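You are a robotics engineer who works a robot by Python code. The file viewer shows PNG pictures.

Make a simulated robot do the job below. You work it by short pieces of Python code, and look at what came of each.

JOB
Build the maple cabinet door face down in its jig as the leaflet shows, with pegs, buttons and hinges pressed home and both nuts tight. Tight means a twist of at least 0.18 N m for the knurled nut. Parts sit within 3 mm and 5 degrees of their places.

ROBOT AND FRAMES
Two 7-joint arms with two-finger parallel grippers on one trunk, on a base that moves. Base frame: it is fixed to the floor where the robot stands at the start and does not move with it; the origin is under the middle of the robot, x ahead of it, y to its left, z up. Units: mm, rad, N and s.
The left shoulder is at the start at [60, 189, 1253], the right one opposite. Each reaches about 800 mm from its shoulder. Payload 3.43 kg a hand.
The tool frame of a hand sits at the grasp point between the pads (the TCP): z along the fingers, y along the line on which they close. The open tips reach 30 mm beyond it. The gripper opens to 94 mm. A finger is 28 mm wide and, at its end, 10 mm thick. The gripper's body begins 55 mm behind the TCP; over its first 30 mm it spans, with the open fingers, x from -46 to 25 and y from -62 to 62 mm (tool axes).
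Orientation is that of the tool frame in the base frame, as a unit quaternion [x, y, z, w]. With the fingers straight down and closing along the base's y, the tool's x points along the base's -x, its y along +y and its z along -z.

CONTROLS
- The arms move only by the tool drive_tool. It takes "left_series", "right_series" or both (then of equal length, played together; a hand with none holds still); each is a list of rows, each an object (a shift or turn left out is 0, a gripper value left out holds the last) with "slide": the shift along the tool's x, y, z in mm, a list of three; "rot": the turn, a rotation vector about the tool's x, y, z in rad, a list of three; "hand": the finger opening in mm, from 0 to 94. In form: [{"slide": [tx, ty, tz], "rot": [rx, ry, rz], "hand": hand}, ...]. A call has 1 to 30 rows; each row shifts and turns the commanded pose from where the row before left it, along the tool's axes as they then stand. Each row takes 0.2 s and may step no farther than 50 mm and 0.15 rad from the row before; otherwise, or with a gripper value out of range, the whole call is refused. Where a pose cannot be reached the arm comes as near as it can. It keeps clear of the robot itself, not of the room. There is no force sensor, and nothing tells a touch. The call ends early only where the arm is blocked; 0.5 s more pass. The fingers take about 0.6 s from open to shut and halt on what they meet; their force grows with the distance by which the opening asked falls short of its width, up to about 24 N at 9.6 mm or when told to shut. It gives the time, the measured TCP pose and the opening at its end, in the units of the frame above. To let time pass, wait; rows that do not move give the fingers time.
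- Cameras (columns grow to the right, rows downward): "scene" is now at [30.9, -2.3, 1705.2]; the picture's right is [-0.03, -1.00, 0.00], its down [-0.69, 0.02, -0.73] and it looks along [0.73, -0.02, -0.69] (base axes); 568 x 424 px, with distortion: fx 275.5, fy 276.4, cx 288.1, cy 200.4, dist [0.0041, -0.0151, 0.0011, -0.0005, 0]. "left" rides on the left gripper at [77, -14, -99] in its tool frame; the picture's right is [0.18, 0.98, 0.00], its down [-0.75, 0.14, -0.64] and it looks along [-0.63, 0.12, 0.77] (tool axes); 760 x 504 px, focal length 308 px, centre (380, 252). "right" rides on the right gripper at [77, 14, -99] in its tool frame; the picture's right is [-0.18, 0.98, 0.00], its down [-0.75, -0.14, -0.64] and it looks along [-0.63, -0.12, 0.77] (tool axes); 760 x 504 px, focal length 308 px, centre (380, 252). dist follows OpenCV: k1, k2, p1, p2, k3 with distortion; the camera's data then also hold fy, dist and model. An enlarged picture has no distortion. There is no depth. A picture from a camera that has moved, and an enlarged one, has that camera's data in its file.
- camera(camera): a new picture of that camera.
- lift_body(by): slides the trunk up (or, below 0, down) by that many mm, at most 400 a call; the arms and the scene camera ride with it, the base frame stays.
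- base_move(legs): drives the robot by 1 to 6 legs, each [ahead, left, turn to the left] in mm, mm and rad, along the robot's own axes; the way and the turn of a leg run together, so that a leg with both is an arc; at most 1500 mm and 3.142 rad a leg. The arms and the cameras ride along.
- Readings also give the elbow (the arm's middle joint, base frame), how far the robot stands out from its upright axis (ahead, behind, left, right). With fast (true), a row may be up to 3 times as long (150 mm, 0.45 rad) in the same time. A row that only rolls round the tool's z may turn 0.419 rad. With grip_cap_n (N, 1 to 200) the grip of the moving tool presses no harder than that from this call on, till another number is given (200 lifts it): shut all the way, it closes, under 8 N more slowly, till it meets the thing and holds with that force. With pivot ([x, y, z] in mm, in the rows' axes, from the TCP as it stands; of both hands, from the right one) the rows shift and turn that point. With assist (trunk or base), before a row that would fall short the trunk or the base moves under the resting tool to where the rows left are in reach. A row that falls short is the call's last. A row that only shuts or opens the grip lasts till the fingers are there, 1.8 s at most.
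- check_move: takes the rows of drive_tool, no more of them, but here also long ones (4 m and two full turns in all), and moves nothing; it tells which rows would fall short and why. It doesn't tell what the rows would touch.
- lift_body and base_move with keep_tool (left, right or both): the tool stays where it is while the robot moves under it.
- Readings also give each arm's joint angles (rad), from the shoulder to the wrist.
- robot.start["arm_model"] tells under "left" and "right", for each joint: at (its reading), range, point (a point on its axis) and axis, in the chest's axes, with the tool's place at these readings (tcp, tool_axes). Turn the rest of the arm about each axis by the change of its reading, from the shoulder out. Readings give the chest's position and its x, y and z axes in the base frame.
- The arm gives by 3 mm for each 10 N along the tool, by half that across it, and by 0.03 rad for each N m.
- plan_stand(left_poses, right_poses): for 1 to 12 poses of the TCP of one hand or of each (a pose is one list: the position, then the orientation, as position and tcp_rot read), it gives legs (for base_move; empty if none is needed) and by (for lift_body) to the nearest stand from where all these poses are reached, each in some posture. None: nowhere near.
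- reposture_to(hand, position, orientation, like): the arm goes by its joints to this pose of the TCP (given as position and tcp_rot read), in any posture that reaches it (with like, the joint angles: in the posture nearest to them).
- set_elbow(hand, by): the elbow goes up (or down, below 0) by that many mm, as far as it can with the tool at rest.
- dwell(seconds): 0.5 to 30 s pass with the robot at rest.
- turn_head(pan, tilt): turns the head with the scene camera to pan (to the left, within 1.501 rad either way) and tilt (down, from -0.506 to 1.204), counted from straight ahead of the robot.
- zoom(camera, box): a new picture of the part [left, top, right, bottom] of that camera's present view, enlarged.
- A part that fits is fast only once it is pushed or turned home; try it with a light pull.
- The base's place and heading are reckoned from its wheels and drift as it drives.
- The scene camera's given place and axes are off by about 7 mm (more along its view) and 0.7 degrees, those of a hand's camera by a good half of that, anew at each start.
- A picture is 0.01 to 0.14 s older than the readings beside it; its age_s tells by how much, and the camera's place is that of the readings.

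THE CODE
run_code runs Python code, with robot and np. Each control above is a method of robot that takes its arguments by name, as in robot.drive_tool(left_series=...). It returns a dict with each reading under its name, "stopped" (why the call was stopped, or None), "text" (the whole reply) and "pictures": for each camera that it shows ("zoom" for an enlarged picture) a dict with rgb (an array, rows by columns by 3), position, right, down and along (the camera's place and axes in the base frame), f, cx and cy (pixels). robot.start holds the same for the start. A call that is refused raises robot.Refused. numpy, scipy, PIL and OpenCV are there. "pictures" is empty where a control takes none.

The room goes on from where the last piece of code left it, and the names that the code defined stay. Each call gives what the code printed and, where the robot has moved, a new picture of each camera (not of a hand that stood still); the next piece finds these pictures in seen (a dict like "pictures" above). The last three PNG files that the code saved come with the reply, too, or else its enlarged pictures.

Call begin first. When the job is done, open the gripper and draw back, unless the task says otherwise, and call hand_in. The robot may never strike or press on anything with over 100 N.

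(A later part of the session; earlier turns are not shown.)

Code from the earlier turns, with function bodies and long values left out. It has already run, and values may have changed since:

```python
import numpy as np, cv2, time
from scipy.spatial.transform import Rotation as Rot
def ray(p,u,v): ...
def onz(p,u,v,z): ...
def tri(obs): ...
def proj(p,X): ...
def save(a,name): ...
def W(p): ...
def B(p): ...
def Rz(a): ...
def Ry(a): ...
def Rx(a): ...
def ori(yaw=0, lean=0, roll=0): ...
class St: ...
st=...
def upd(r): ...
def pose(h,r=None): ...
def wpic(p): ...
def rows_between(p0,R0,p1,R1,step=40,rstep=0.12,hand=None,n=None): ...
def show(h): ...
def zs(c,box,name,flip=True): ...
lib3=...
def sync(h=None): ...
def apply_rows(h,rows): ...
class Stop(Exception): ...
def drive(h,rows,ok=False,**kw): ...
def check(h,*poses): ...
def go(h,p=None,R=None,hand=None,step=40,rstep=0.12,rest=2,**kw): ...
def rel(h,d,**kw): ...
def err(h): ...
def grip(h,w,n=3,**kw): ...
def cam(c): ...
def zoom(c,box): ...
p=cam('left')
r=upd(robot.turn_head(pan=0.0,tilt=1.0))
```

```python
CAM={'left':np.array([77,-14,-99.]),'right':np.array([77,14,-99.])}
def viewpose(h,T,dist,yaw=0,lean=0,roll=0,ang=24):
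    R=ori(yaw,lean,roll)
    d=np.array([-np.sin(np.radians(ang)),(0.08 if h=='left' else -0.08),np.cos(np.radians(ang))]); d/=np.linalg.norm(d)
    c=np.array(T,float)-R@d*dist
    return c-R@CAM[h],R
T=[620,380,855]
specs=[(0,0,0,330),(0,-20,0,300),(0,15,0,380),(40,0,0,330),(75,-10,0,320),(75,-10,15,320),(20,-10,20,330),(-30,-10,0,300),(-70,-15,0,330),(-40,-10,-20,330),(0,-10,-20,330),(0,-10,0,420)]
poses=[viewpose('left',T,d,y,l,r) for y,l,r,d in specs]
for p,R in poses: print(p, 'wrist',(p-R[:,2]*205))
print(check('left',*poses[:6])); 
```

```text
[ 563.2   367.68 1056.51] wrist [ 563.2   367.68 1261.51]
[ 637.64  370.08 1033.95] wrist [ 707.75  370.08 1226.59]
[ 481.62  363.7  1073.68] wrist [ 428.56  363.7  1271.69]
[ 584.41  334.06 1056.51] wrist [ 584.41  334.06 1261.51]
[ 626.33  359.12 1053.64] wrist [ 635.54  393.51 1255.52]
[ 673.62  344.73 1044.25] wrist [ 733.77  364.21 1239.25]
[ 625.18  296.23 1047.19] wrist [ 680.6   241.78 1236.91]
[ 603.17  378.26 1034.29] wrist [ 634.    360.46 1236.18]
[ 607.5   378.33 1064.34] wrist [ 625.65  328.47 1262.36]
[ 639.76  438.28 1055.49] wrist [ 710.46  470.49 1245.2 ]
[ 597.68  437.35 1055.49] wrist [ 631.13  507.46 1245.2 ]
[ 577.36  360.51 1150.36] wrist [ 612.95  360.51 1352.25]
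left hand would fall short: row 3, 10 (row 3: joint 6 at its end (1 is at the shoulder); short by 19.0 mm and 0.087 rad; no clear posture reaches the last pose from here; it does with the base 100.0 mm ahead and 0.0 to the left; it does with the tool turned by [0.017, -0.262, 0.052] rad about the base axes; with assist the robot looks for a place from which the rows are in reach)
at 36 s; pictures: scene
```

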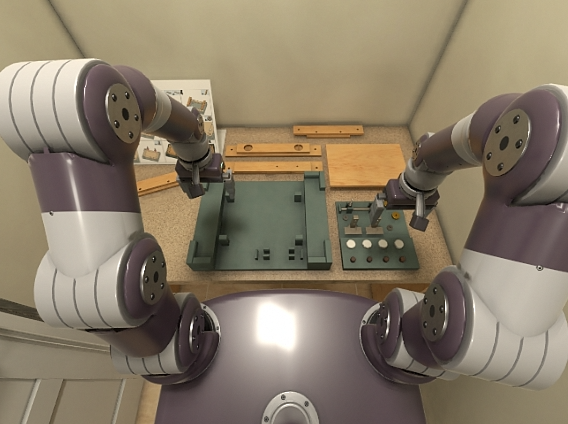

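```python
import pickle
def collect(h,T,specs,box=(190,10,570,262)):
    out=[]
    for y,l,r,d in specs:
        p,R=viewpose(h,T,d,y,l,r)
        t=check(h,(p,R))
        if not t.startswith('every'): print('skip',(y,l,r,d),t[:80]); continue
        go(h,p,R,rest=5)
        a=cam(h); z=zoom(h,box); out.append((a,z)); print((y,l,r,d),*err(h))
    return out
specs=[(0,0,0,330),(0,-8,0,300),(0,20,0,380),(40,0,0,330),(80,0,0,320),(70,15,0,350),(20,0,20,330),(-30,0,0,310),(-75,0,0,330),(-40,5,-15,330),(0,5,-20,330),(0,5,0,420)]
calL=collect('left',[600,380,855],specs)
pickle.dump(calL,open('calL.pkl','wb'))
save(np.vstack([np.hstack([cv2.resize(calL[i*3+j][0]['rgb'],(380,252)) for j in range(3)]) for i in range(len(calL)//3)]),'a.png')
```

```text
(0, 0, 0, 330) [-0.69 -0.32 -0.71] [-0.21  0.15  0.08]
(0, -8, 0, 300) [ 1.63 -1.13 -0.61] [-0.3   0.09  0.14]
(0, 20, 0, 380) [ 1.02 -1.15  0.12] [-0.33  0.18 -0.26]
(40, 0, 0, 330) [ 0.75  0.15 -1.21] [ 0.13 -0.09  0.06]
(80, 0, 0, 320) [ 0.69  0.02 -1.  ] [-0.11  0.2   0.19]
(70, 15, 0, 350) [ 0.94 -1.19 -0.24] [-0.28 -0.15  0.34]
(20, 0, 20, 330) [ 1.92 -0.99 -1.25] [0.01 0.01 0.2 ]
(-30, 0, 0, 310) [ 2.04 -1.74 -1.8 ] [-0.21  0.1   0.04]
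(-75, 0, 0, 330) [ 0.66  0.59 -2.31] [-0.15  0.17  0.03]
(-40, 5, -15, 330) [ 1.56 -3.12 -0.63] [ 0.61 -0.62 -1.82]
(0, 5, -20, 330) [ 0.29  0.36 -2.08] [ 0.75 -0.75 -1.99]
(0, 5, 0, 420) [-3.5  -0.2  -3.26] [ 0.76 -0.94 -1.73]
at 63 s; pictures: scene, left, a.png
```

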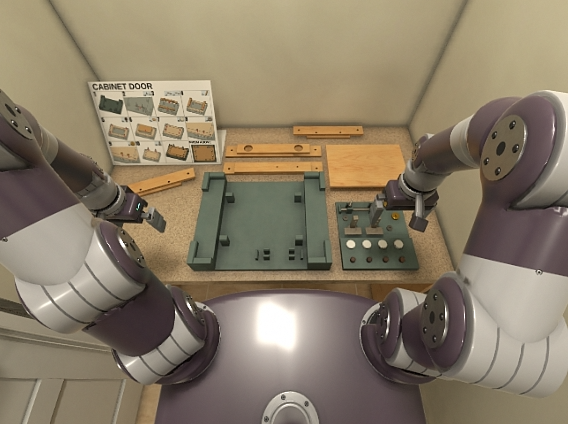

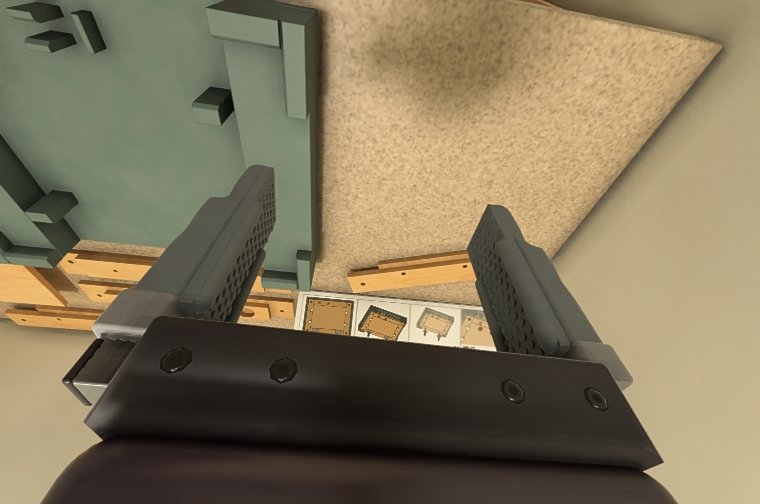

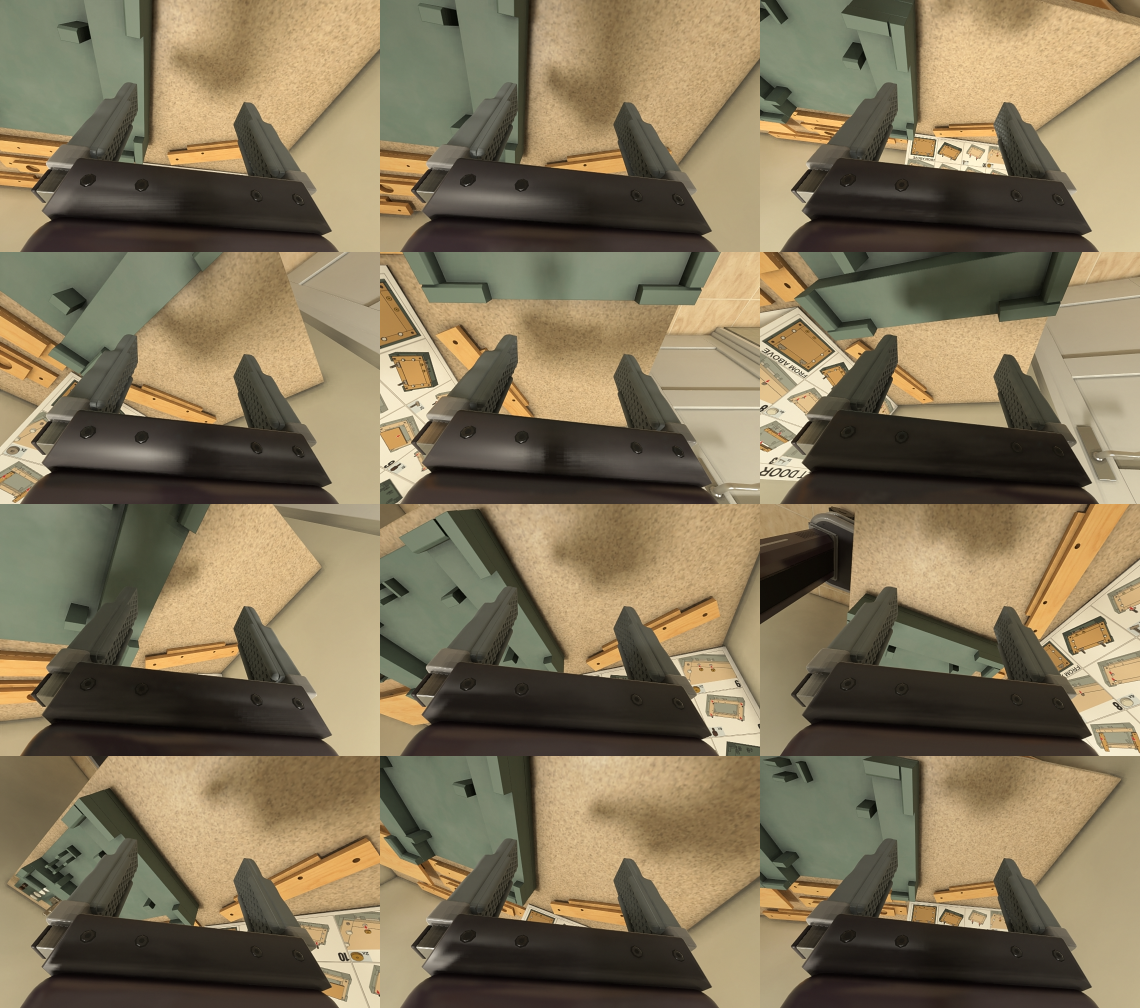

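```python
lib4 = r'''
from scipy.optimize import least_squares
if 'CAL' not in globals(): CAL={'left':np.zeros(6),'right':np.zeros(6),'scene':np.zeros(6)}
def axes(p):
    M=np.stack([p['right'],p['down'],p['along']],1); U,_,Vt=np.linalg.svd(M); return U@Vt
def corr(p,x):
    # x: shift (mm) and turn (deg) in the axes of the tool (hand cameras)
    q=dict(p); M=axes(p); T=p['tcp'][1]
    D=T@Rot.from_rotvec(np.radians(x[3:6])).as_matrix()@T.T
    M=D@M; q['position']=p['position']+T@x[:3]; q['right'],q['down'],q['along']=M.T
    return q
def rectify(p,z,u0,u1,v0,v1,res):
    # picture from above: up = +u, right = -v
    us=np.arange(u1,u0,-res); vs=np.arange(v1,v0,-res)
    U,V=np.meshgrid(us,vs,indexing='ij')
    X=np.stack([U.ravel(),V.ravel(),np.full(U.size,z)],1)
    uv=proj(p,X).astype(np.float32); 
    beh=((X-p['position'])@p['along'])<=0; uv[beh]=-10
    uv=uv.reshape(U.shape+(2,))
    return cv2.remap(p['rgb'],uv[...,0],uv[...,1],cv2.INTER_CUBIC),uv
def rays(p,uv):
    uv=np.asarray(uv,float)
    d=np.array(p['along'])[None]+((uv[:,0]-p['cx'])/p['f'])[:,None]*p['right']+((uv[:,1]-p['cy'])/p.get('fy',p['f']))[:,None]*p['down']
    return d
def onzs(p,uv,z):
    d=rays(p,uv); return p['position']+d*((z-p['position'][2])/d[:,2])[:,None]
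def hp(a,s=8):
    g=cv2.cvtColor(a,cv2.COLOR_RGB2GRAY).astype(np.float32); g=np.log(g+5)
    return cv2.GaussianBlur(g,(0,0),1.0)-cv2.GaussianBlur(g,(0,0),s)
def matchplane(pics,z,reg,res=0.5,half=24,srch=30,stride=30,thr=0.7):
    R=[rectify(p,z,*reg,res) for p in pics]; G=[hp(r[0]) for r in R]
    V=[(r[1][...,0]>1)&(r[1][...,0]<p['rgb'].shape[1]-2)&(r[1][...,1]>1)&(r[1][...,1]<p['rgb'].shape[0]-2) for r,p in zip(R,pics)]
    M=[]
    H,Wd=G[0].shape;b=half+srch
    for i in range(len(pics)):
      for j in range(i+1,len(pics)):
        A=[];Bb=[]
        for y in range(b,H-b,stride):
          for x in range(b,Wd-b,stride):
            if not V[i][y-half:y+half+1,x-half:x+half+1].all() or not V[j][y-half:y+half+1,x-half:x+half+1].all(): continue
            t=G[i][y-half:y+half+1,x-half:x+half+1]
            if np.abs(t).max()>6*t.std(): continue
            c=cv2.matchTemplate(G[j][y-b:y+b+1,x-b:x+b+1],t,cv2.TM_CCOEFF_NORMED)
            _,m,_,(a0,a1)=cv2.minMaxLoc(c)
            if m<thr or min(a0,a1)<1 or max(a0,a1)>2*srch-1: continue
            c2=c.copy(); c2[max(0,a1-5):a1+6,max(0,a0-5):a0+6]=-1
            if c2.max()>0.7*m: continue
            dx=0.5*(c[a1,a0-1]-c[a1,a0+1])/(c[a1,a0-1]-2*m+c[a1,a0+1]); dy=0.5*(c[a1-1,a0]-c[a1+1,a0])/(c[a1-1,a0]-2*m+c[a1+1,a0])
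            A.append([reg[1]-y*res,reg[3]-x*res,z]); Bb.append([reg[1]-(y+a1-srch+dy)*res,reg[3]-(x+a0-srch+dx)*res,z])
        if len(A)>=3: M.append((i,j,proj(pics[i],A),proj(pics[j],Bb)))
    return M
'''
open('lib4.py','w').write(lib4); exec(lib4)
pics=[z for a,z in calL]
t0=time.time()
ims=[rectify(p,855,440,780,290,600,1.0)[0] for p in pics]
save(np.vstack([np.hstack(ims[i*4:i*4+4]) for i in range(3)]),'a.png')
M=matchplane(pics,855,(440,780,290,600),srch=40)
print(time.time()-t0,[(i,j,len(a)) for i,j,a,b in M])
```

```text
21.837348699569702 [(0, 1, 151), (0, 2, 189), (0, 3, 157), (0, 4, 149), (0, 5, 144), (0, 6, 166), (0, 7, 149), (0, 8, 154), (0, 9, 154), (0, 10, 176), (0, 11, 189), (1, 2, 149), (1, 3, 135), (1, 4, 126), (1, 5, 120), (1, 6, 136), (1, 7, 133), (1, 8, 129), (1, 9, 134), (1, 10, 148), (1, 11, 150), (2, 3, 186), (2, 4, 173), (2, 5, 189), (2, 6, 196), (2, 7, 166), (2, 8, 195), (2, 9, 180), (2, 10, 176), (2, 11, 267), (3, 4, 142), (3, 5, 130), (3, 6, 156), (3, 7, 145), (3, 8, 154), (3, 9, 151), (3, 10, 150), (3, 11, 181), (4, 5, 124), (4, 6, 137), (4, 7, 137), (4, 8, 154), (4, 9, 144), (4, 10, 152), (4, 11, 166), (5, 6, 171), (5, 7, 143), (5, 8, 155), (5, 9, 146), (5, 10, 134), (5, 11, 192), (6, 7, 150), (6, 8, 159), (6, 9, 156), (6, 10, 157), (6, 11, 212), (7, 8, 147), (7, 9, 165), (7, 10, 139), (7, 11, 172), (8, 9, 151), (8, 10, 141), (8, 11, 186), (9, 10, 140), (9, 11, 172), (10, 11, 168)]
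at 63 s; pictures: a.png
```

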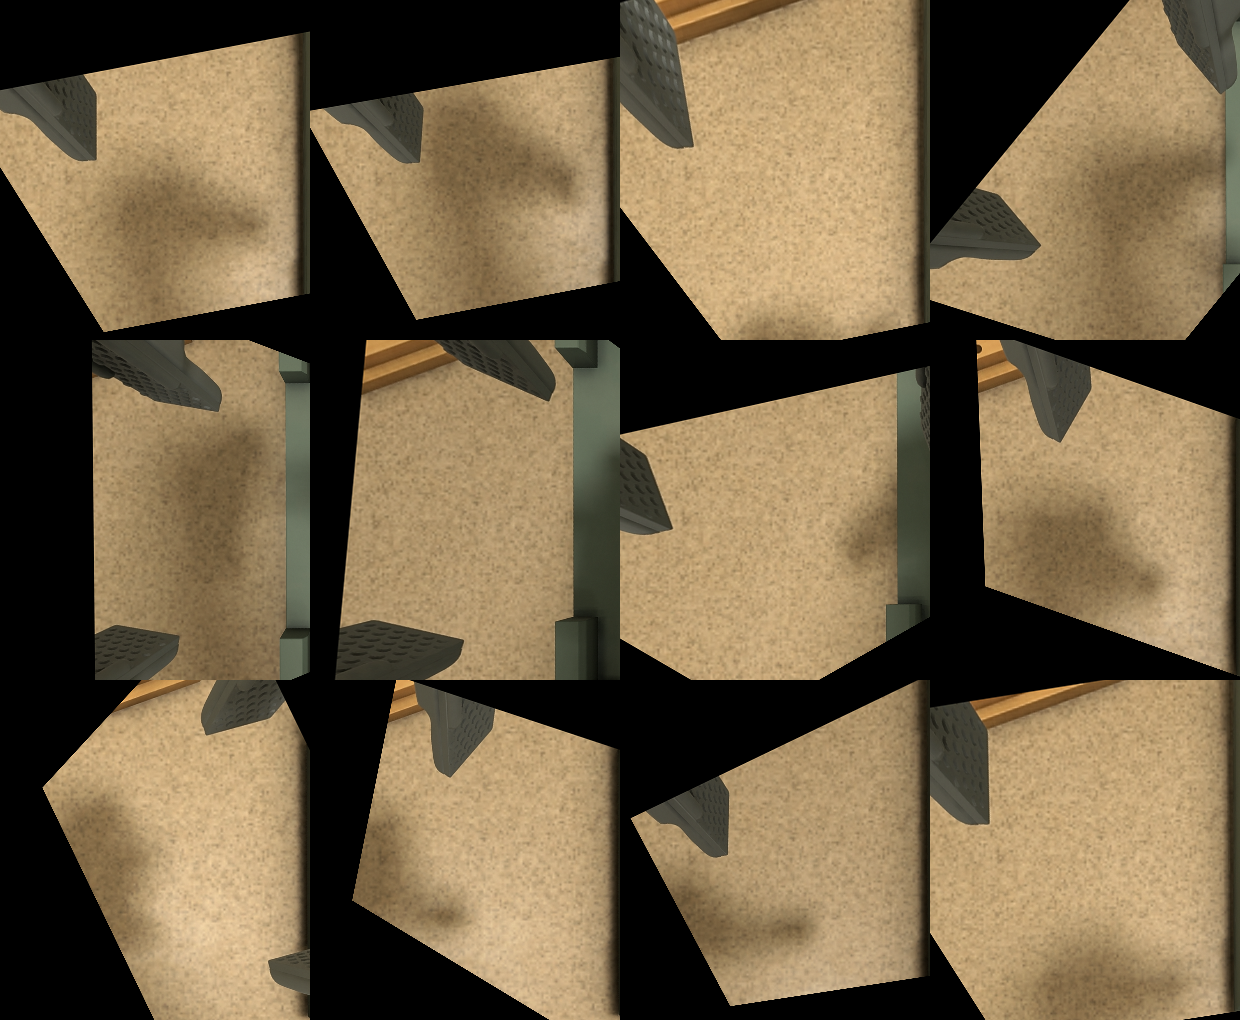

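```python
def fitcal(pics,M,z0=855,perview=False,fitf=False,x0=None):
    n=len(pics)
    def mk(x):
        Q=[]
        for k,p in enumerate(pics):
            d=x[:6]+(x[8+6*k:14+6*k] if perview else 0)
            q=corr(p,d)
            if fitf: q['f']=p['f']*(1+x[7]/100)
            Q.append(q)
        return Q
    def f(x):
        Q=mk(x); r=[]
        for i,j,a,b in M: r.append((onzs(Q[i],a[::3],z0+x[6])-onzs(Q[j],b[::3],z0+x[6]))[:,:2].ravel())
        r=np.concatenate(r)
        if perview: r=np.concatenate([r,(x[8:].reshape(n,6)/np.array([.3,.3,.3,.05,.05,.05])).ravel()*0.15])
        return np.append(r,x[7]*1e-3)
    x=np.zeros(8+(6*n if perview else 0))
    if x0 is not None: x[:8]=x0[:8]
    s=least_squares(f,x,loss='soft_l1',f_scale=0.5)
    print('x',s.x[:8],'rms',np.sqrt(np.mean(s.fun**2)),'med',np.median(np.abs(s.fun)))
    if perview: print(s.x[8:].reshape(n,6))
    return s.x
x=fitcal(pics,M); x2=fitcal(pics,M,fitf=True); x3=fitcal(pics,M,perview=True,x0=x); x4=fitcal(pics,M,perview=True,fitf=True,x0=x)
for a,z in calL[:3]:
    p,R=a['tcp']; print(R.T@(a['position']-p), R.T@a['along'], R.T@(z['position']-p), z['f'],z['cx'],z['cy'])
```

```text
x [-4.1  -0.18  7.74  0.26  0.16 -0.82  5.35  0.  ] rms 1.155561348039221 med 0.7111533068349445
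x [-4.07 -0.05  7.92  0.26 -0.04 -0.82  5.49 -1.32] rms 1.1470136331203493 med 0.7097887792987194
x [-2.92  0.55 12.8  -0.07 -0.15  0.03  3.98 -0.  ] rms 0.30899811281082373 med 0.014350525875556741
[[ 0.58 -0.05 -0.13  0.05 -0.03 -0.01]
 [ 0.39 -0.37 -1.08 -0.03 -0.04  0.03]
 [ 0.7   0.07  1.27 -0.03  0.02 -0.01]
 [-0.8   0.31  0.12 -0.02 -0.03  0.06]
 [ 0.69  0.55 -0.23  0.04  0.09  0.01]
 [-0.81 -1.02  0.49  0.03 -0.14 -0.04]
 [ 0.16 -0.03 -0.15  0.01  0.    0.02]
 [ 0.02 -0.16 -0.96  0.    0.04 -0.16]
 [-0.97  0.07 -0.19  0.03 -0.03  0.08]
 [ 0.36 -0.02  0.23  0.09 -0.01 -0.01]
 [-0.53  0.29 -0.35 -0.2   0.04  0.03]
 [-0.1   0.13  1.77 -0.04  0.04 -0.03]]
x [-2.81  0.52 12.55 -0.07 -0.13  0.03  4.14  0.12] rms 0.3086618854710486 med 0.014182303207689984
[[ 0.58 -0.05 -0.18  0.05 -0.01 -0.01]
 [ 0.39 -0.38 -1.09 -0.03 -0.03  0.03]
 [ 0.66  0.07  1.17 -0.03  0.03 -0.01]
 [-0.81  0.28  0.09 -0.04 -0.02  0.05]
 [ 0.71  0.57 -0.18  0.02  0.07  0.  ]
 [-0.8  -0.98  0.49  0.02 -0.15 -0.04]
 [ 0.17 -0.03 -0.14 -0.01  0.01  0.01]
 [ 0.02 -0.16 -0.97  0.02  0.04 -0.16]
 [-0.94  0.06 -0.13  0.06 -0.05  0.09]
 [ 0.38 -0.02  0.27  0.12 -0.01 -0.  ]
 [-0.53  0.31 -0.38 -0.18  0.05  0.03]
 [-0.14  0.13  1.64 -0.04  0.05 -0.03]]
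[ 76.3  -14.26 -98.05] [-0.63  0.12  0.77] [ 76.3  -14.26 -98.05] 616.2 380.0 484.0
[ 77.41 -13.17 -97.51] [-0.63  0.12  0.77] [ 77.41 -13.17 -97.51] 616.2 380.0 484.0
[ 76.53 -14.32 -99.04] [-0.63  0.12  0.77] [ 76.53 -14.32 -99.04] 616.2 380.0 484.0
at 63 s; pictures: none, as the robot has not moved
```

```python
sync(); go('left',[560,380,1060],ori(0,0),rest=4); show('left')
fingL=[]
for w in (94,70,45,20,0):
    r=grip('left',w,n=6); g=r['left_finger_gap']
    a=cam('left'); z=zoom('left',(220,130,530,335.6)); fingL.append((g,a,z)); print(g,pose('left')[0],z['position'])
save(np.vstack([fingL[0][2]['rgb'],fingL[2][2]['rgb']]),'a.png')
save(np.vstack([fingL[3][2]['rgb'],fingL[4][2]['rgb']]),'b.png')
```

```text
left p [ 560.26  383.43 1059.8 ] yaw/lean/roll [-0.5  -0.38 -0.17] gap 94.2 q [0.529, 0.672, -0.031, 2.004, 0.0, 0.503, -0.538] elb [ 421.  301. 1488.] t 65.1
94.2 [ 560.29  383.52 1059.9 ] [ 482.37  370.1  1158.8 ]
69.9 [ 560.62  382.97 1059.8 ] [ 483.46  368.74 1158.8 ]
45.0 [ 560.58  382.56 1060.2 ] [ 482.47  368.36 1160.5 ]
20.2 [ 560.13  382.51 1060.2 ] [ 482.15  368.37 1160.5 ]
0.0 [ 560.07  382.64 1060.1 ] [ 481.42  368.11 1157.8 ]
at 74 s; pictures: scene, left, a.png, b.png
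```

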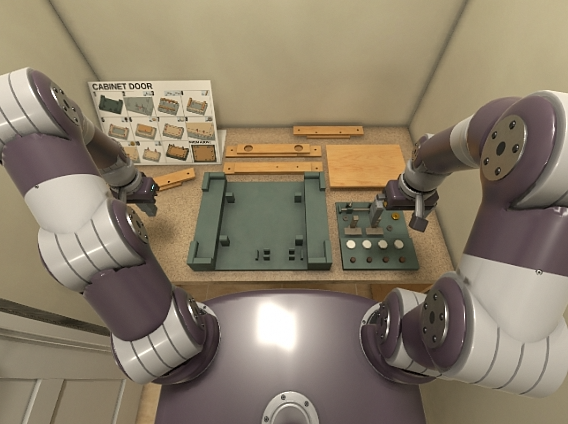

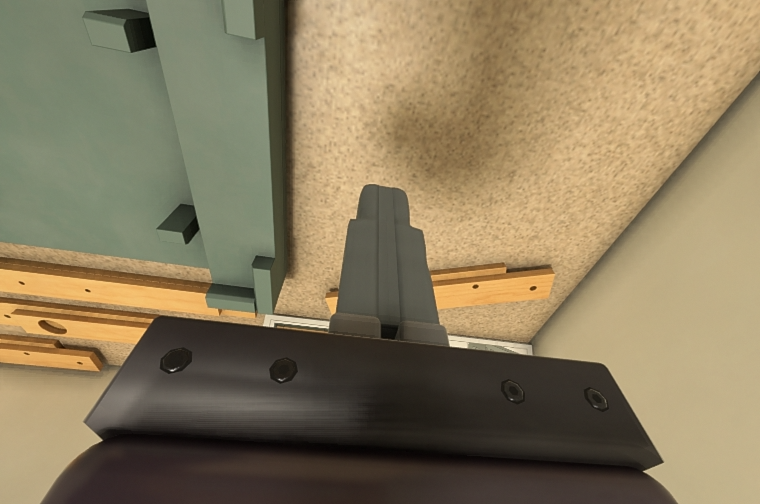

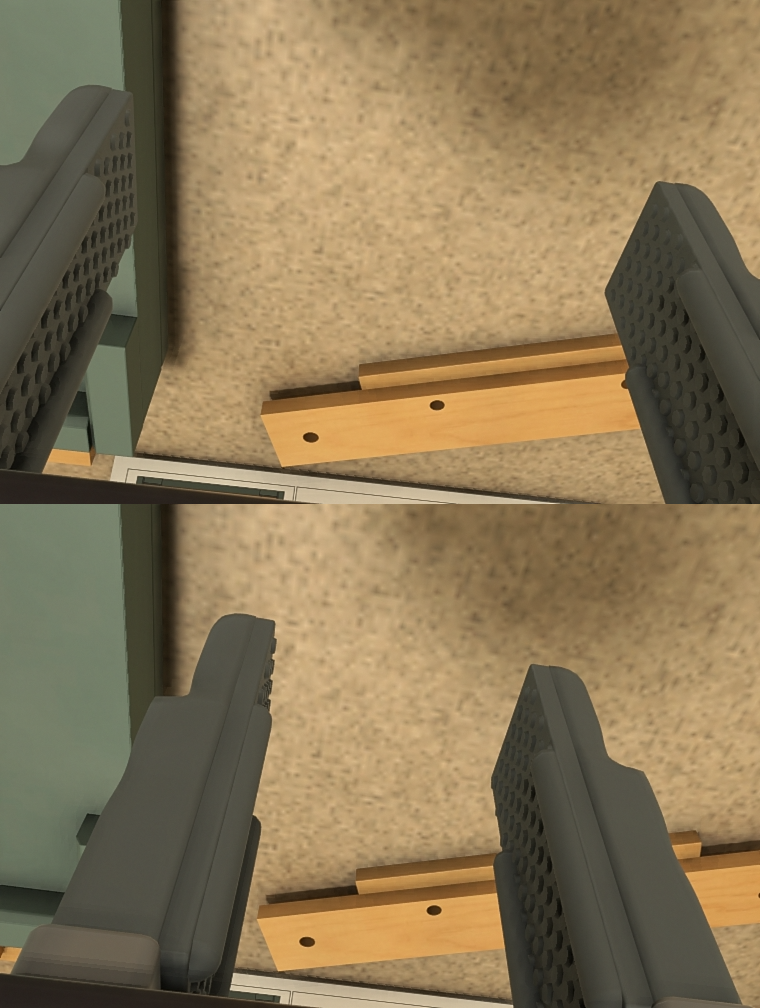

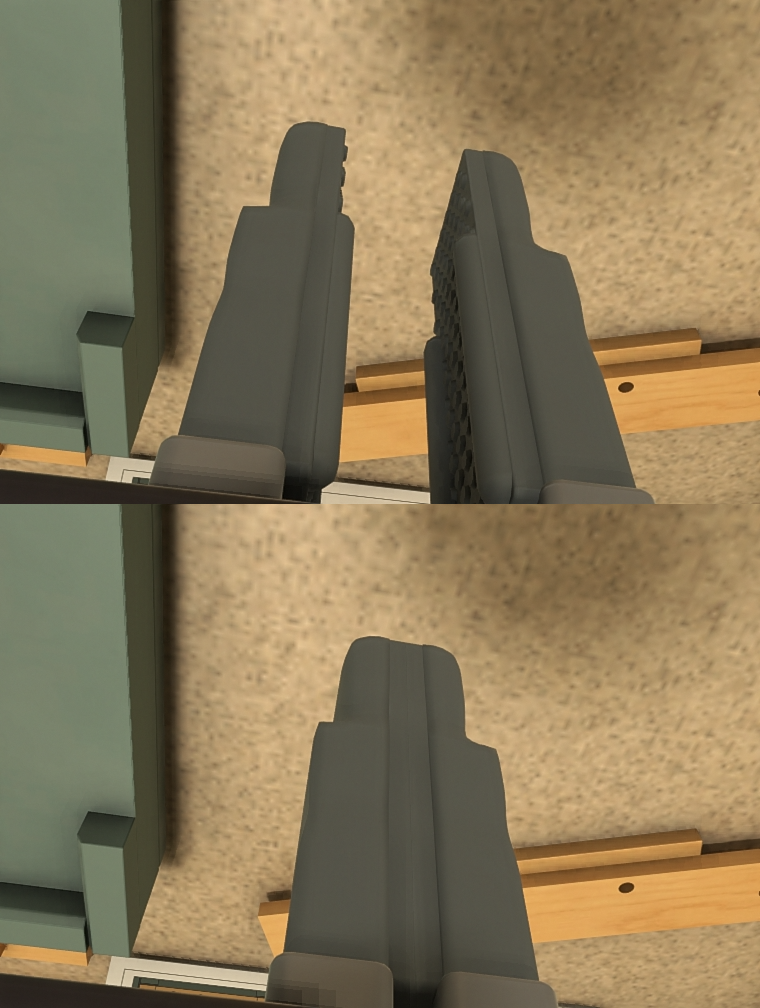

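```python
# nominal mount
def nomM(pl):
    Ms=[p['tcp'][1].T@axes(p) for p in pl]; Rm=Rot.from_matrix(Ms).mean()
    d=np.degrees((Rot.from_matrix(Ms)*Rm.inv()).as_rotvec()); print('axes scatter',d.std(0))
    c=np.array([p['tcp'][1].T@(p['position']-p['tcp'][0]) for p in pl]); print(c.mean(0),c.std(0))
    return Rm.as_matrix()
ML=nomM([a for a,z in calL]+[a for g,a,z in fingL]); print(np.array2string(ML,precision=4))
def retcp(p,Mn,cn,w):
    q=dict(p); t,R=p['tcp']; Rc=axes(p)@Mn.T
    R=(Rot.from_rotvec(w*Rot.from_matrix(Rc@R.T).as_rotvec()).as_matrix())@R
    q['tcp']=(t,R); q['position']=t+R@cn; q['right'],q['down'],q['along']=(R@Mn).T
    return q
for w in (0,0.5,1):
    pp=[retcp(p,ML,CAM['left'],w) for p in pics]
    x=fitcal(pp,M)
pp=[retcp(p,ML,CAM['left'],0.3) for p in pics]
x3=fitcal(pp,M,perview=True,x0=x)
```

```text
axes scatter [0.07 0.11 0.08]
[ 78.04 -14.2  -98.81] [0.75 0.82 0.64]
[[ 0.1835 -0.7533 -0.6315]
 [ 0.983   0.1407  0.1178]
 [ 0.0001 -0.6424  0.7663]]
x [-2.07  0.7   8.59 -0.12  0.14  0.43  5.24  0.  ] rms 0.9326920146612122 med 0.5979894658431135
x [-1.83  0.3   9.28 -0.13  0.04  0.28  5.19  0.  ] rms 0.9097999119342561 med 0.6440034377098982
x [-1.56 -0.35  9.36 -0.18 -0.04  0.15  5.3   0.  ] rms 0.9914999458514832 med 0.646049918801566
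x [-2.05  0.29 13.49 -0.07 -0.15 -0.01  4.16  0.  ] rms 0.30816599054909355 med 0.01430994730594648
[[-0.75 -0.31  0.65  0.   -0.05  0.  ]
 [ 0.22  0.37  0.28 -0.02 -0.02  0.  ]
 [-0.57 -0.34  1.01 -0.03 -0.   -0.04]
 [ 0.01  0.35 -0.32 -0.04  0.06  0.  ]
 [ 0.67 -0.31 -0.14  0.01 -0.03  0.01]
 [-0.28  0.96  0.34  0.07  0.02  0.07]
 [ 0.43 -1.14 -0.09 -0.01  0.06  0.  ]
 [ 0.24  0.06 -1.42 -0.06 -0.04 -0.07]
 [-0.36 -0.36 -0.61  0.11 -0.05 -0.  ]
 [ 0.62  0.19 -0.23  0.08  0.03  0.  ]
 [ 0.17 -0.14 -0.86 -0.08 -0.05 -0.03]
 [-0.44  0.62  1.89 -0.02  0.08  0.05]]
at 74 s; pictures: none, as the robot has not moved
```

```python
def clean(pics,M,x,z0=855,thr=0.2):
    Q=[corr(p,x[:6]+x[8+6*k:14+6*k]) for k,p in enumerate(pics)]; out=[]
    for i,j,a,b in M:
        e=np.linalg.norm(onzs(Q[i],a,z0+x[6])-onzs(Q[j],b,z0+x[6]),axis=1); k=e<thr
        if k.sum()>=3: out.append((i,j,a[k],b[k]))
    print(sum(len(m[2]) for m in M),'->',sum(len(m[2]) for m in out)); return out
M2=clean(pp,M,x3)
xL=fitcal(pp,M2,perview=True,x0=x3)
def toolcam(p,Mn,cn,x):
    q=dict(p); q['position']=cn+x[:3]; q['right'],q['down'],q['along']=(Rot.from_rotvec(np.radians(x[3:6])).as_matrix()@Mn).T; return q
def fingtri(obs,x,sgn):
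    O=[]
    for k,u,v in obs:
        g,a,z=fingL[k]; q=toolcam(z,ML,CAM['left'],x); q['position']=q['position']-np.array([0,sgn*g/2,0]); O.append((q,u,v))
    return tri(O)
for x in (np.zeros(6),xL[:6]):
    print('tip near corner +y',fingtri([(0,657,182),(2,531,160),(3,465,149)],x,1))
    print('tip near corner -y',fingtri([(0,133,93),(2,275,117),(3,346,129)],x,-1))
    print('tip far corner +y',fingtri([(0,605,292),(2,491,278),(3,431,270)],x,1))
```

```text
10445 -> 10339
x [ 0.93 -0.36  5.5  -0.07 -0.15 -0.01  5.34 -0.  ] rms 0.03218392869707742 med 0.014060479993759145
[[-0.76 -0.34  0.79 -0.01 -0.05 -0.  ]
 [ 0.04  0.48  1.03 -0.02 -0.02  0.  ]
 [-0.47 -0.43  0.22 -0.03 -0.01 -0.04]
 [-0.09  0.32 -0.25 -0.04  0.07  0.  ]
 [ 0.63 -0.42  0.17  0.02 -0.03  0.01]
 [-0.28  0.78  0.09  0.07  0.02  0.07]
 [ 0.35 -0.82  0.07 -0.01  0.06  0.  ]
 [-0.01  0.26 -0.9  -0.06 -0.03 -0.07]
 [-0.23 -0.15 -0.49  0.11 -0.04 -0.  ]
 [ 0.54  0.11 -0.11  0.08  0.03  0.  ]
 [ 0.02 -0.31 -0.67 -0.07 -0.05 -0.03]
 [ 0.24  0.54  0.13 -0.02  0.08  0.05]]
tip near corner +y (array([13.38,  1.19, 23.47]), [0.08, 0.06, 0.03])
tip near corner -y (array([13.4 , -0.51, 23.46]), [0.05, 0.13, 0.09])
tip far corner +y (array([-13.56,   0.87,  22.33]), [0.47, 0.17, 0.33])
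tip near corner +y (array([14.03,  0.98, 28.7 ]), [0.09, 0.06, 0.04])
tip near corner -y (array([14.  , -0.7 , 28.83]), [0.05, 0.13, 0.09])
tip far corner +y (array([-12.91,   0.67,  27.5 ]), [0.46, 0.16, 0.32])
at 74 s; pictures: none, as the robot has not moved
```

```python
grip('left',94,n=3)
def collect2(h,specs,box=(150,0,610,305)):
    out=[]
    for p,(y,l,r) in specs:
        R=ori(y,l,r); sync(h)
        t=check(h,(p,R))
        if not t.startswith('every'): print('skip',(y,l,r),t[:80]); continue
        go(h,p,R,rest=5)
        a=cam(h); z=zoom(h,box); out.append((a,z)); print((y,l,r),*err(h),W(st.last[h+'_elbow']).round())
    return out
specs=[([580,-340,1060],(0,0,0)),([640,-330,1050],(-20,-6,0)),([520,-330,1090],(-15,18,0)),([620,-320,1060],(-45,0,0)),([640,-320,1060],(-90,0,0)),([680,-300,1070],(-120,0,0)),([640,-290,1080],(-80,15,0)),([600,-280,1070],(-10,0,-20)),([580,-330,1070],(25,0,0)),([560,-290,1070],(25,5,-20)),([560,-330,1150],(-10,5,0)),([630,-340,1040],(-10,0,0))]
calR=collect2('right',specs)
pickle.dump(calR,open('calR.pkl','wb'))
fingR=[]
for w in (94,70,45,20):
    r=grip('right',w,n=6); g=r['right_finger_gap']
    a=cam('right'); z=zoom('right',(220,130,530,335.6)); fingR.append((g,a,z))
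grip('right',94,n=4)
save(np.vstack([fingR[0][2]['rgb'],fingR[2][2]['rgb'],fingR[3][2]['rgb']]),'a.png')
pics=[z for a,z in calR]
ims=[rectify(p,860,435,830,-520,-130,1.3)[0] for p in pics]
while len(ims)<12: ims.append(ims[0]*0)
save(np.vstack([np.hstack(ims[i*4:i*4+4]) for i in range(3)]),'b.png')
```

```text
(0, 0, 0) [ 1.14 -1.47  0.8 ] [-0.09  0.13 -0.05] [ 413. -268. 1470.]
(-20, -6, 0) [-0.07  1.21 -1.  ] [ 0.21 -0.12  0.02] [ 461. -268. 1431.]
(-15, 18, 0) [-1.76  0.91  1.5 ] [-0.22  0.23  0.21] [ 318. -236. 1510.]
(-45, 0, 0) [ 1.67 -1.65  0.8 ] [ 0.03 -0.16 -0.38] [ 440. -259. 1464.]
(-90, 0, 0) [-1.04  0.73 -0.6 ] [ 0.38 -0.15  0.16] [ 446. -258. 1452.]
(-120, 0, 0) [-1.42 -1.35 -1.9 ] [-0.22 -0.08 -0.02] [ 468. -248. 1442.]
(-80, 15, 0) [ 1.31  0.87 -0.1 ] [-0.05  0.27  0.12] [ 442. -213. 1472.]
(-10, 0, -20) [-1.45 -1.39 -0.1 ] [-0.01 -0.03  0.17] [ 437. -203. 1478.]
(25, 0, 0) [-0.36 -1.33  1.4 ] [-0.22 -0.24 -0.02] [ 420. -266. 1489.]
(25, 5, -20) [0.82 0.76 0.8 ] [ 0.34  0.22 -0.41] [ 377. -214. 1497.]
(-10, 5, 0) [0.7  1.91 1.1 ] [-0.14 -0.03  0.59] [ 359. -246. 1541.]
(-10, 0, 0) [-3.33 -1.07 -0.7 ] [ 0.14  0.08 -0.1 ] [ 458. -276. 1452.]
at 112 s; pictures: scene, right, left, a.png, b.png
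```

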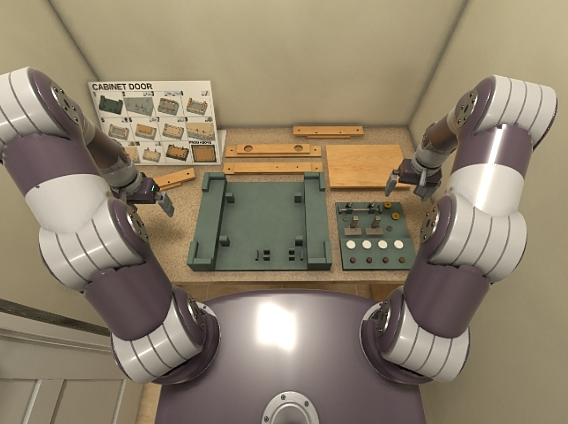

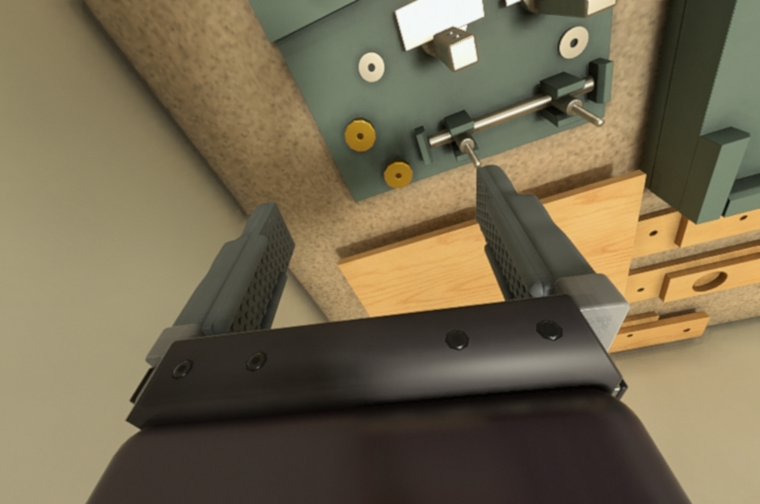

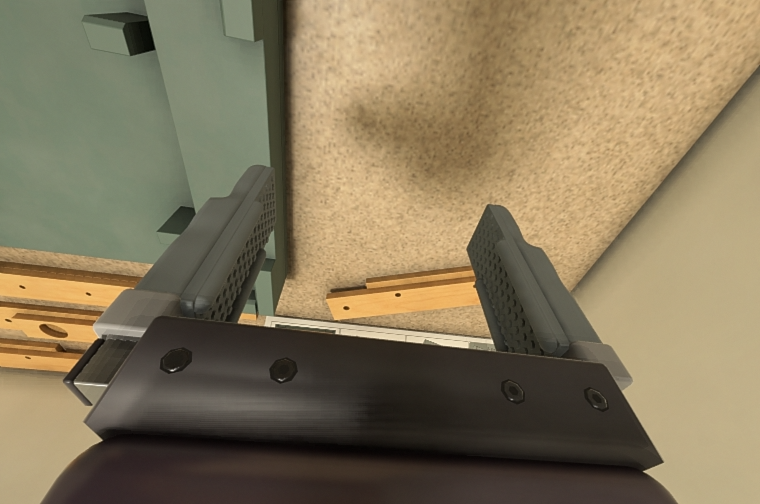

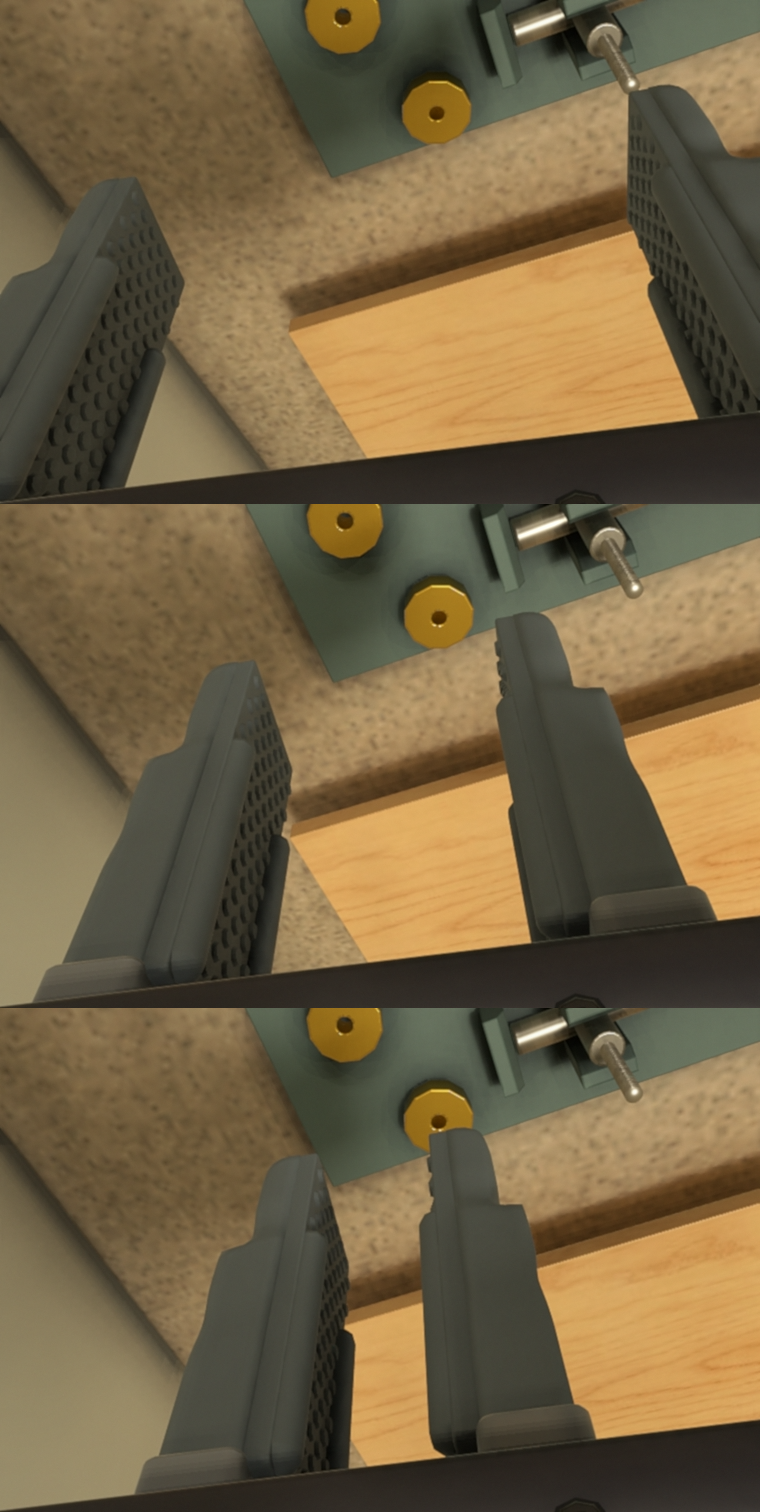

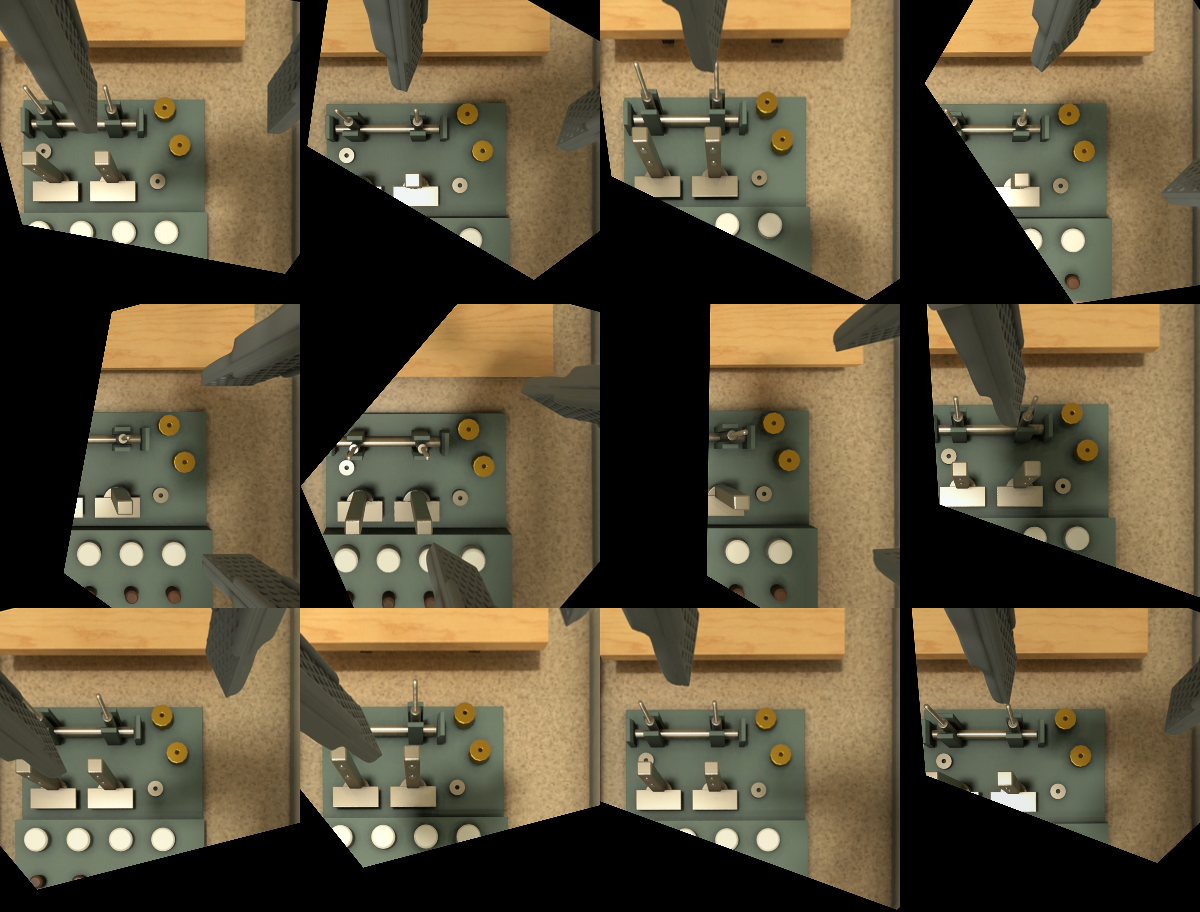

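```python
MR=nomM([a for a,z in calR]+[a for g,a,z in fingR]); print(np.array2string(MR,precision=4))
ppR=[retcp(z,MR,CAM['right'],0.3) for a,z in calR]
MRm=matchplane(ppR,860,(420,790,-530,-140),half=20,srch=36,stride=20,thr=0.65)
# keep the bare bench only
def bare(X): return ((X[:,1]<-425)&(X[:,1]>-500)&(X[:,0]<745))|((X[:,0]>722)&(X[:,0]<755))
Mk=[]
for i,j,a,b in MRm:
    k=bare(onzs(ppR[i],a,860))
    if k.sum()>=3: Mk.append((i,j,a[k],b[k]))
print(sum(len(m[2]) for m in Mk))
x=fitcal(ppR,Mk,z0=860); x3=fitcal(ppR,Mk,z0=860,perview=True,x0=x)
Mk2=clean(ppR,Mk,x3,z0=860); xR=fitcal(ppR,Mk2,z0=860,perview=True,x0=x3)
def fingtriR(obs,x,sgn):
    O=[]
    for k,u,v in obs:
        g,a,z=fingR[k]; q=toolcam(z,MR,CAM['right'],x); q['position']=q['position']-np.array([0,sgn*g/2,0]); O.append((q,u,v))
    return tri(O)
for x in (np.zeros(6),xR[:6]):
    print('tip near corner -y',fingtriR([(0,135,178),(2,254,157),(3,318,146)],x,-1))
    print('tip near corner +y',fingtriR([(0,629,93),(2,496,115),(3,429,127)],x,1))
    print('tip far corner -y',fingtriR([(0,185,284),(2,292,270),(3,350,263)],x,-1))
```

```text
axes scatter [0.09 0.07 0.06]
[ 77.37  13.98 -98.92] [0.69 0.96 0.63]
[[-0.184  -0.7535 -0.6312]
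 [ 0.9829 -0.1412 -0.118 ]
 [-0.0003 -0.6421  0.7666]]
10421
x [ 0.01  2.16 -0.06 -0.19  0.5   0.48  0.65  0.  ] rms 0.884019447803596 med 0.6140375066364641
x [-0.73  1.34  4.68 -0.06  0.36  0.04  1.65  0.  ] rms 0.360790990111481 med 0.02482431352467529
[[-0.72 -0.4  -0.75 -0.02 -0.   -0.01]
 [ 1.15 -0.59 -0.67  0.03  0.02 -0.03]
 [ 0.54  0.87  1.61  0.   -0.05  0.01]
 [ 1.13 -0.24 -0.28  0.01 -0.02 -0.04]
 [ 0.04 -0.06  0.12  0.06 -0.04  0.04]
 [-1.03  0.6  -0.21  0.    0.02  0.03]
 [ 0.08 -0.21 -0.08 -0.09 -0.04 -0.04]
 [-0.03  0.02  0.05 -0.02 -0.1   0.04]
 [-1.05 -0.42  0.   -0.06  0.08  0.02]
 [ 0.02  0.06  0.56  0.03  0.08 -0.07]
 [-0.54 -0.11  1.8   0.04  0.07  0.01]
 [ 0.46  0.78 -0.88  0.02 -0.02  0.03]]
10421 -> 9976
x [ 1.76  1.78 -1.41 -0.1   0.35 -0.02  0.95  0.  ] rms 0.04453377043681804 med 0.022779014678803833
[[-0.49 -0.5  -0.5  -0.02  0.01 -0.01]
 [ 0.76 -0.4  -0.15  0.02  0.02 -0.04]
 [ 0.83  0.34  0.71 -0.01 -0.05  0.02]
 [ 0.92 -0.15 -0.07  0.02  0.01 -0.04]
 [-0.   -0.03  0.43  0.09 -0.02  0.04]
 [-0.19  0.5  -0.09 -0.    0.03  0.02]
 [-0.41  0.05 -0.38 -0.07 -0.04 -0.04]
 [ 0.13 -0.18 -0.1   0.   -0.1   0.05]
 [-0.8   0.05  0.19 -0.06  0.03  0.01]
 [-0.17  0.2   0.21  0.03  0.05 -0.05]
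 [-0.08 -0.38  0.07  0.02  0.05  0.  ]
 [-0.18  0.5  -0.23 -0.03 -0.01  0.02]]
tip near corner -y (array([10.95, -2.61, 29.53]), [0.12, 0.15, 0.11])
tip near corner +y (array([10.47, -1.46, 30.73]), [0.06, 0.16, 0.1])
tip far corner -y (array([-16.91,  -2.76,  29.69]), [0.44, 0.2, 0.42])
tip near corner -y (array([13.44, -0.62, 28.67]), [0.11, 0.15, 0.11])
tip near corner +y (array([13.04,  0.56, 29.68]), [0.07, 0.16, 0.09])
tip far corner -y (array([-14.42,  -0.75,  28.98]), [0.45, 0.21, 0.43])
at 112 s; pictures: none, as the robot has not moved
```

```python
for nm,pl,plraw,xx,Mn in (('left',pp,[z for a,z in calL],xL,ML),('right',ppR,[z for a,z in calR],xR,MR)):
    res=xx[8:].reshape(-1,6)[:,:3]
    d=np.array([p['tcp'][1].T@(p['position']-p['tcp'][0])-CAM[nm] for p in plraw]); d-=d.mean(0)
    print(nm,'regress',(res*d).sum()/(d*d).sum(),res.std(),d.std())
lib5=r'''
MN={'left':np.array(%s),'right':np.array(%s)}
CAM={'left':np.array([77,-14,-99.]),'right':np.array([77,14,-99.])}
CAL={'left':np.array([0.55,-0.5,5.7,-0.07,-0.15,-0.01]),'right':np.array([2.2,1.8,-1.3,-0.1,0.35,-0.02])}
def fix(p):
    h=p['cam']
    if h=='scene': return p
    q=dict(p); t,R=p['tcp']; Rc=axes(p)@MN[h].T
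    R=(Rot.from_rotvec(0.35*Rot.from_matrix(Rc@R.T).as_rotvec()).as_matrix())@R
    t=t+0.25*((p['position']-R@CAM[h])-t)
    return withtcp(q,t,R)
def withtcp(p,t,R):
    q=dict(p); h=p['cam']; x=CAL[h]
    q['tcp']=(t,R); q['position']=t+R@(CAM[h]+x[:3])
    q['right'],q['down'],q['along']=(R@Rot.from_rotvec(np.radians(x[3:])).as_matrix()@MN[h]).T
    return q
def intool(p): return withtcp(p,np.zeros(3),np.eye(3))
def C(h): return fix(cam(h))
def Z(h,box): return fix(zoom(h,box))
def Zat(h,X,half=60):
    # enlarged picture round the bench point X
    p=C(h); u,v=proj(p,X)[0]; H,Wd=p['rgb'].shape[:2]; hh=half*H/Wd
    u=min(max(u,half),Wd-half); v=min(max(v,hh),H-hh)
    return Z(h,(u-half,v-hh,u+half,v+hh))
def mv(h,p=None,R=None,**kw):
    sync(h); kw.setdefault('rest',4); return go(h,p,R,**kw)
def grid(img,u1,v1,res,stepmm=10,col=(255,0,0)):
    im=Image.fromarray(img); d=ImageDraw.Draw(im); H,Wd=img.shape[:2]
    for u in np.arange(np.floor(u1/stepmm)*stepmm,u1-H*res,-stepmm):
        y=(u1-u)/res; d.line([(0,y),(8,y)],fill=col); d.text((10,y-5),'%%d'%%u,fill=col)
    for v in np.arange(np.floor(v1/stepmm)*stepmm,v1-Wd*res,-stepmm):
        x=(v1-v)/res; d.line([(x,0),(x,8)],fill=col); d.text((x-10,10),'%%d'%%v,fill=col)
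    return np.array(im)
def top(p,z,u0,u1,v0,v1,res,stepmm=10):
    return grid(rectify(p,z,u0,u1,v0,v1,res)[0],u1,v1,res,stepmm)
def flip(p): return np.ascontiguousarray(p['rgb'][::-1,::-1])
'''%(ML.tolist(),MR.tolist())
open('lib5.py','w').write(lib5); exec(lib5)
JV=[]
for p,o in [([560,200,1080],(0,0,0)),([520,60,1080],(0,5,0)),([680,100,1080],(0,0,0)),([620,-20,1080],(-60,0,0))]:
    mv('left',p,ori(*o),rest=6); JV.append((C('left'),Z('left',(150,0,610,305))))
save(np.vstack([np.hstack([flip(JV[i*2+j][0]) for j in range(2)]) for i in range(2)]),'a.png')
```

```text
left regress 0.4319321037457787 0.4643058911063432 0.7519221765036523
right regress 0.3429995139662342 0.4014154257721484 0.7812493769152611
at 123 s; pictures: scene, left, a.png
```

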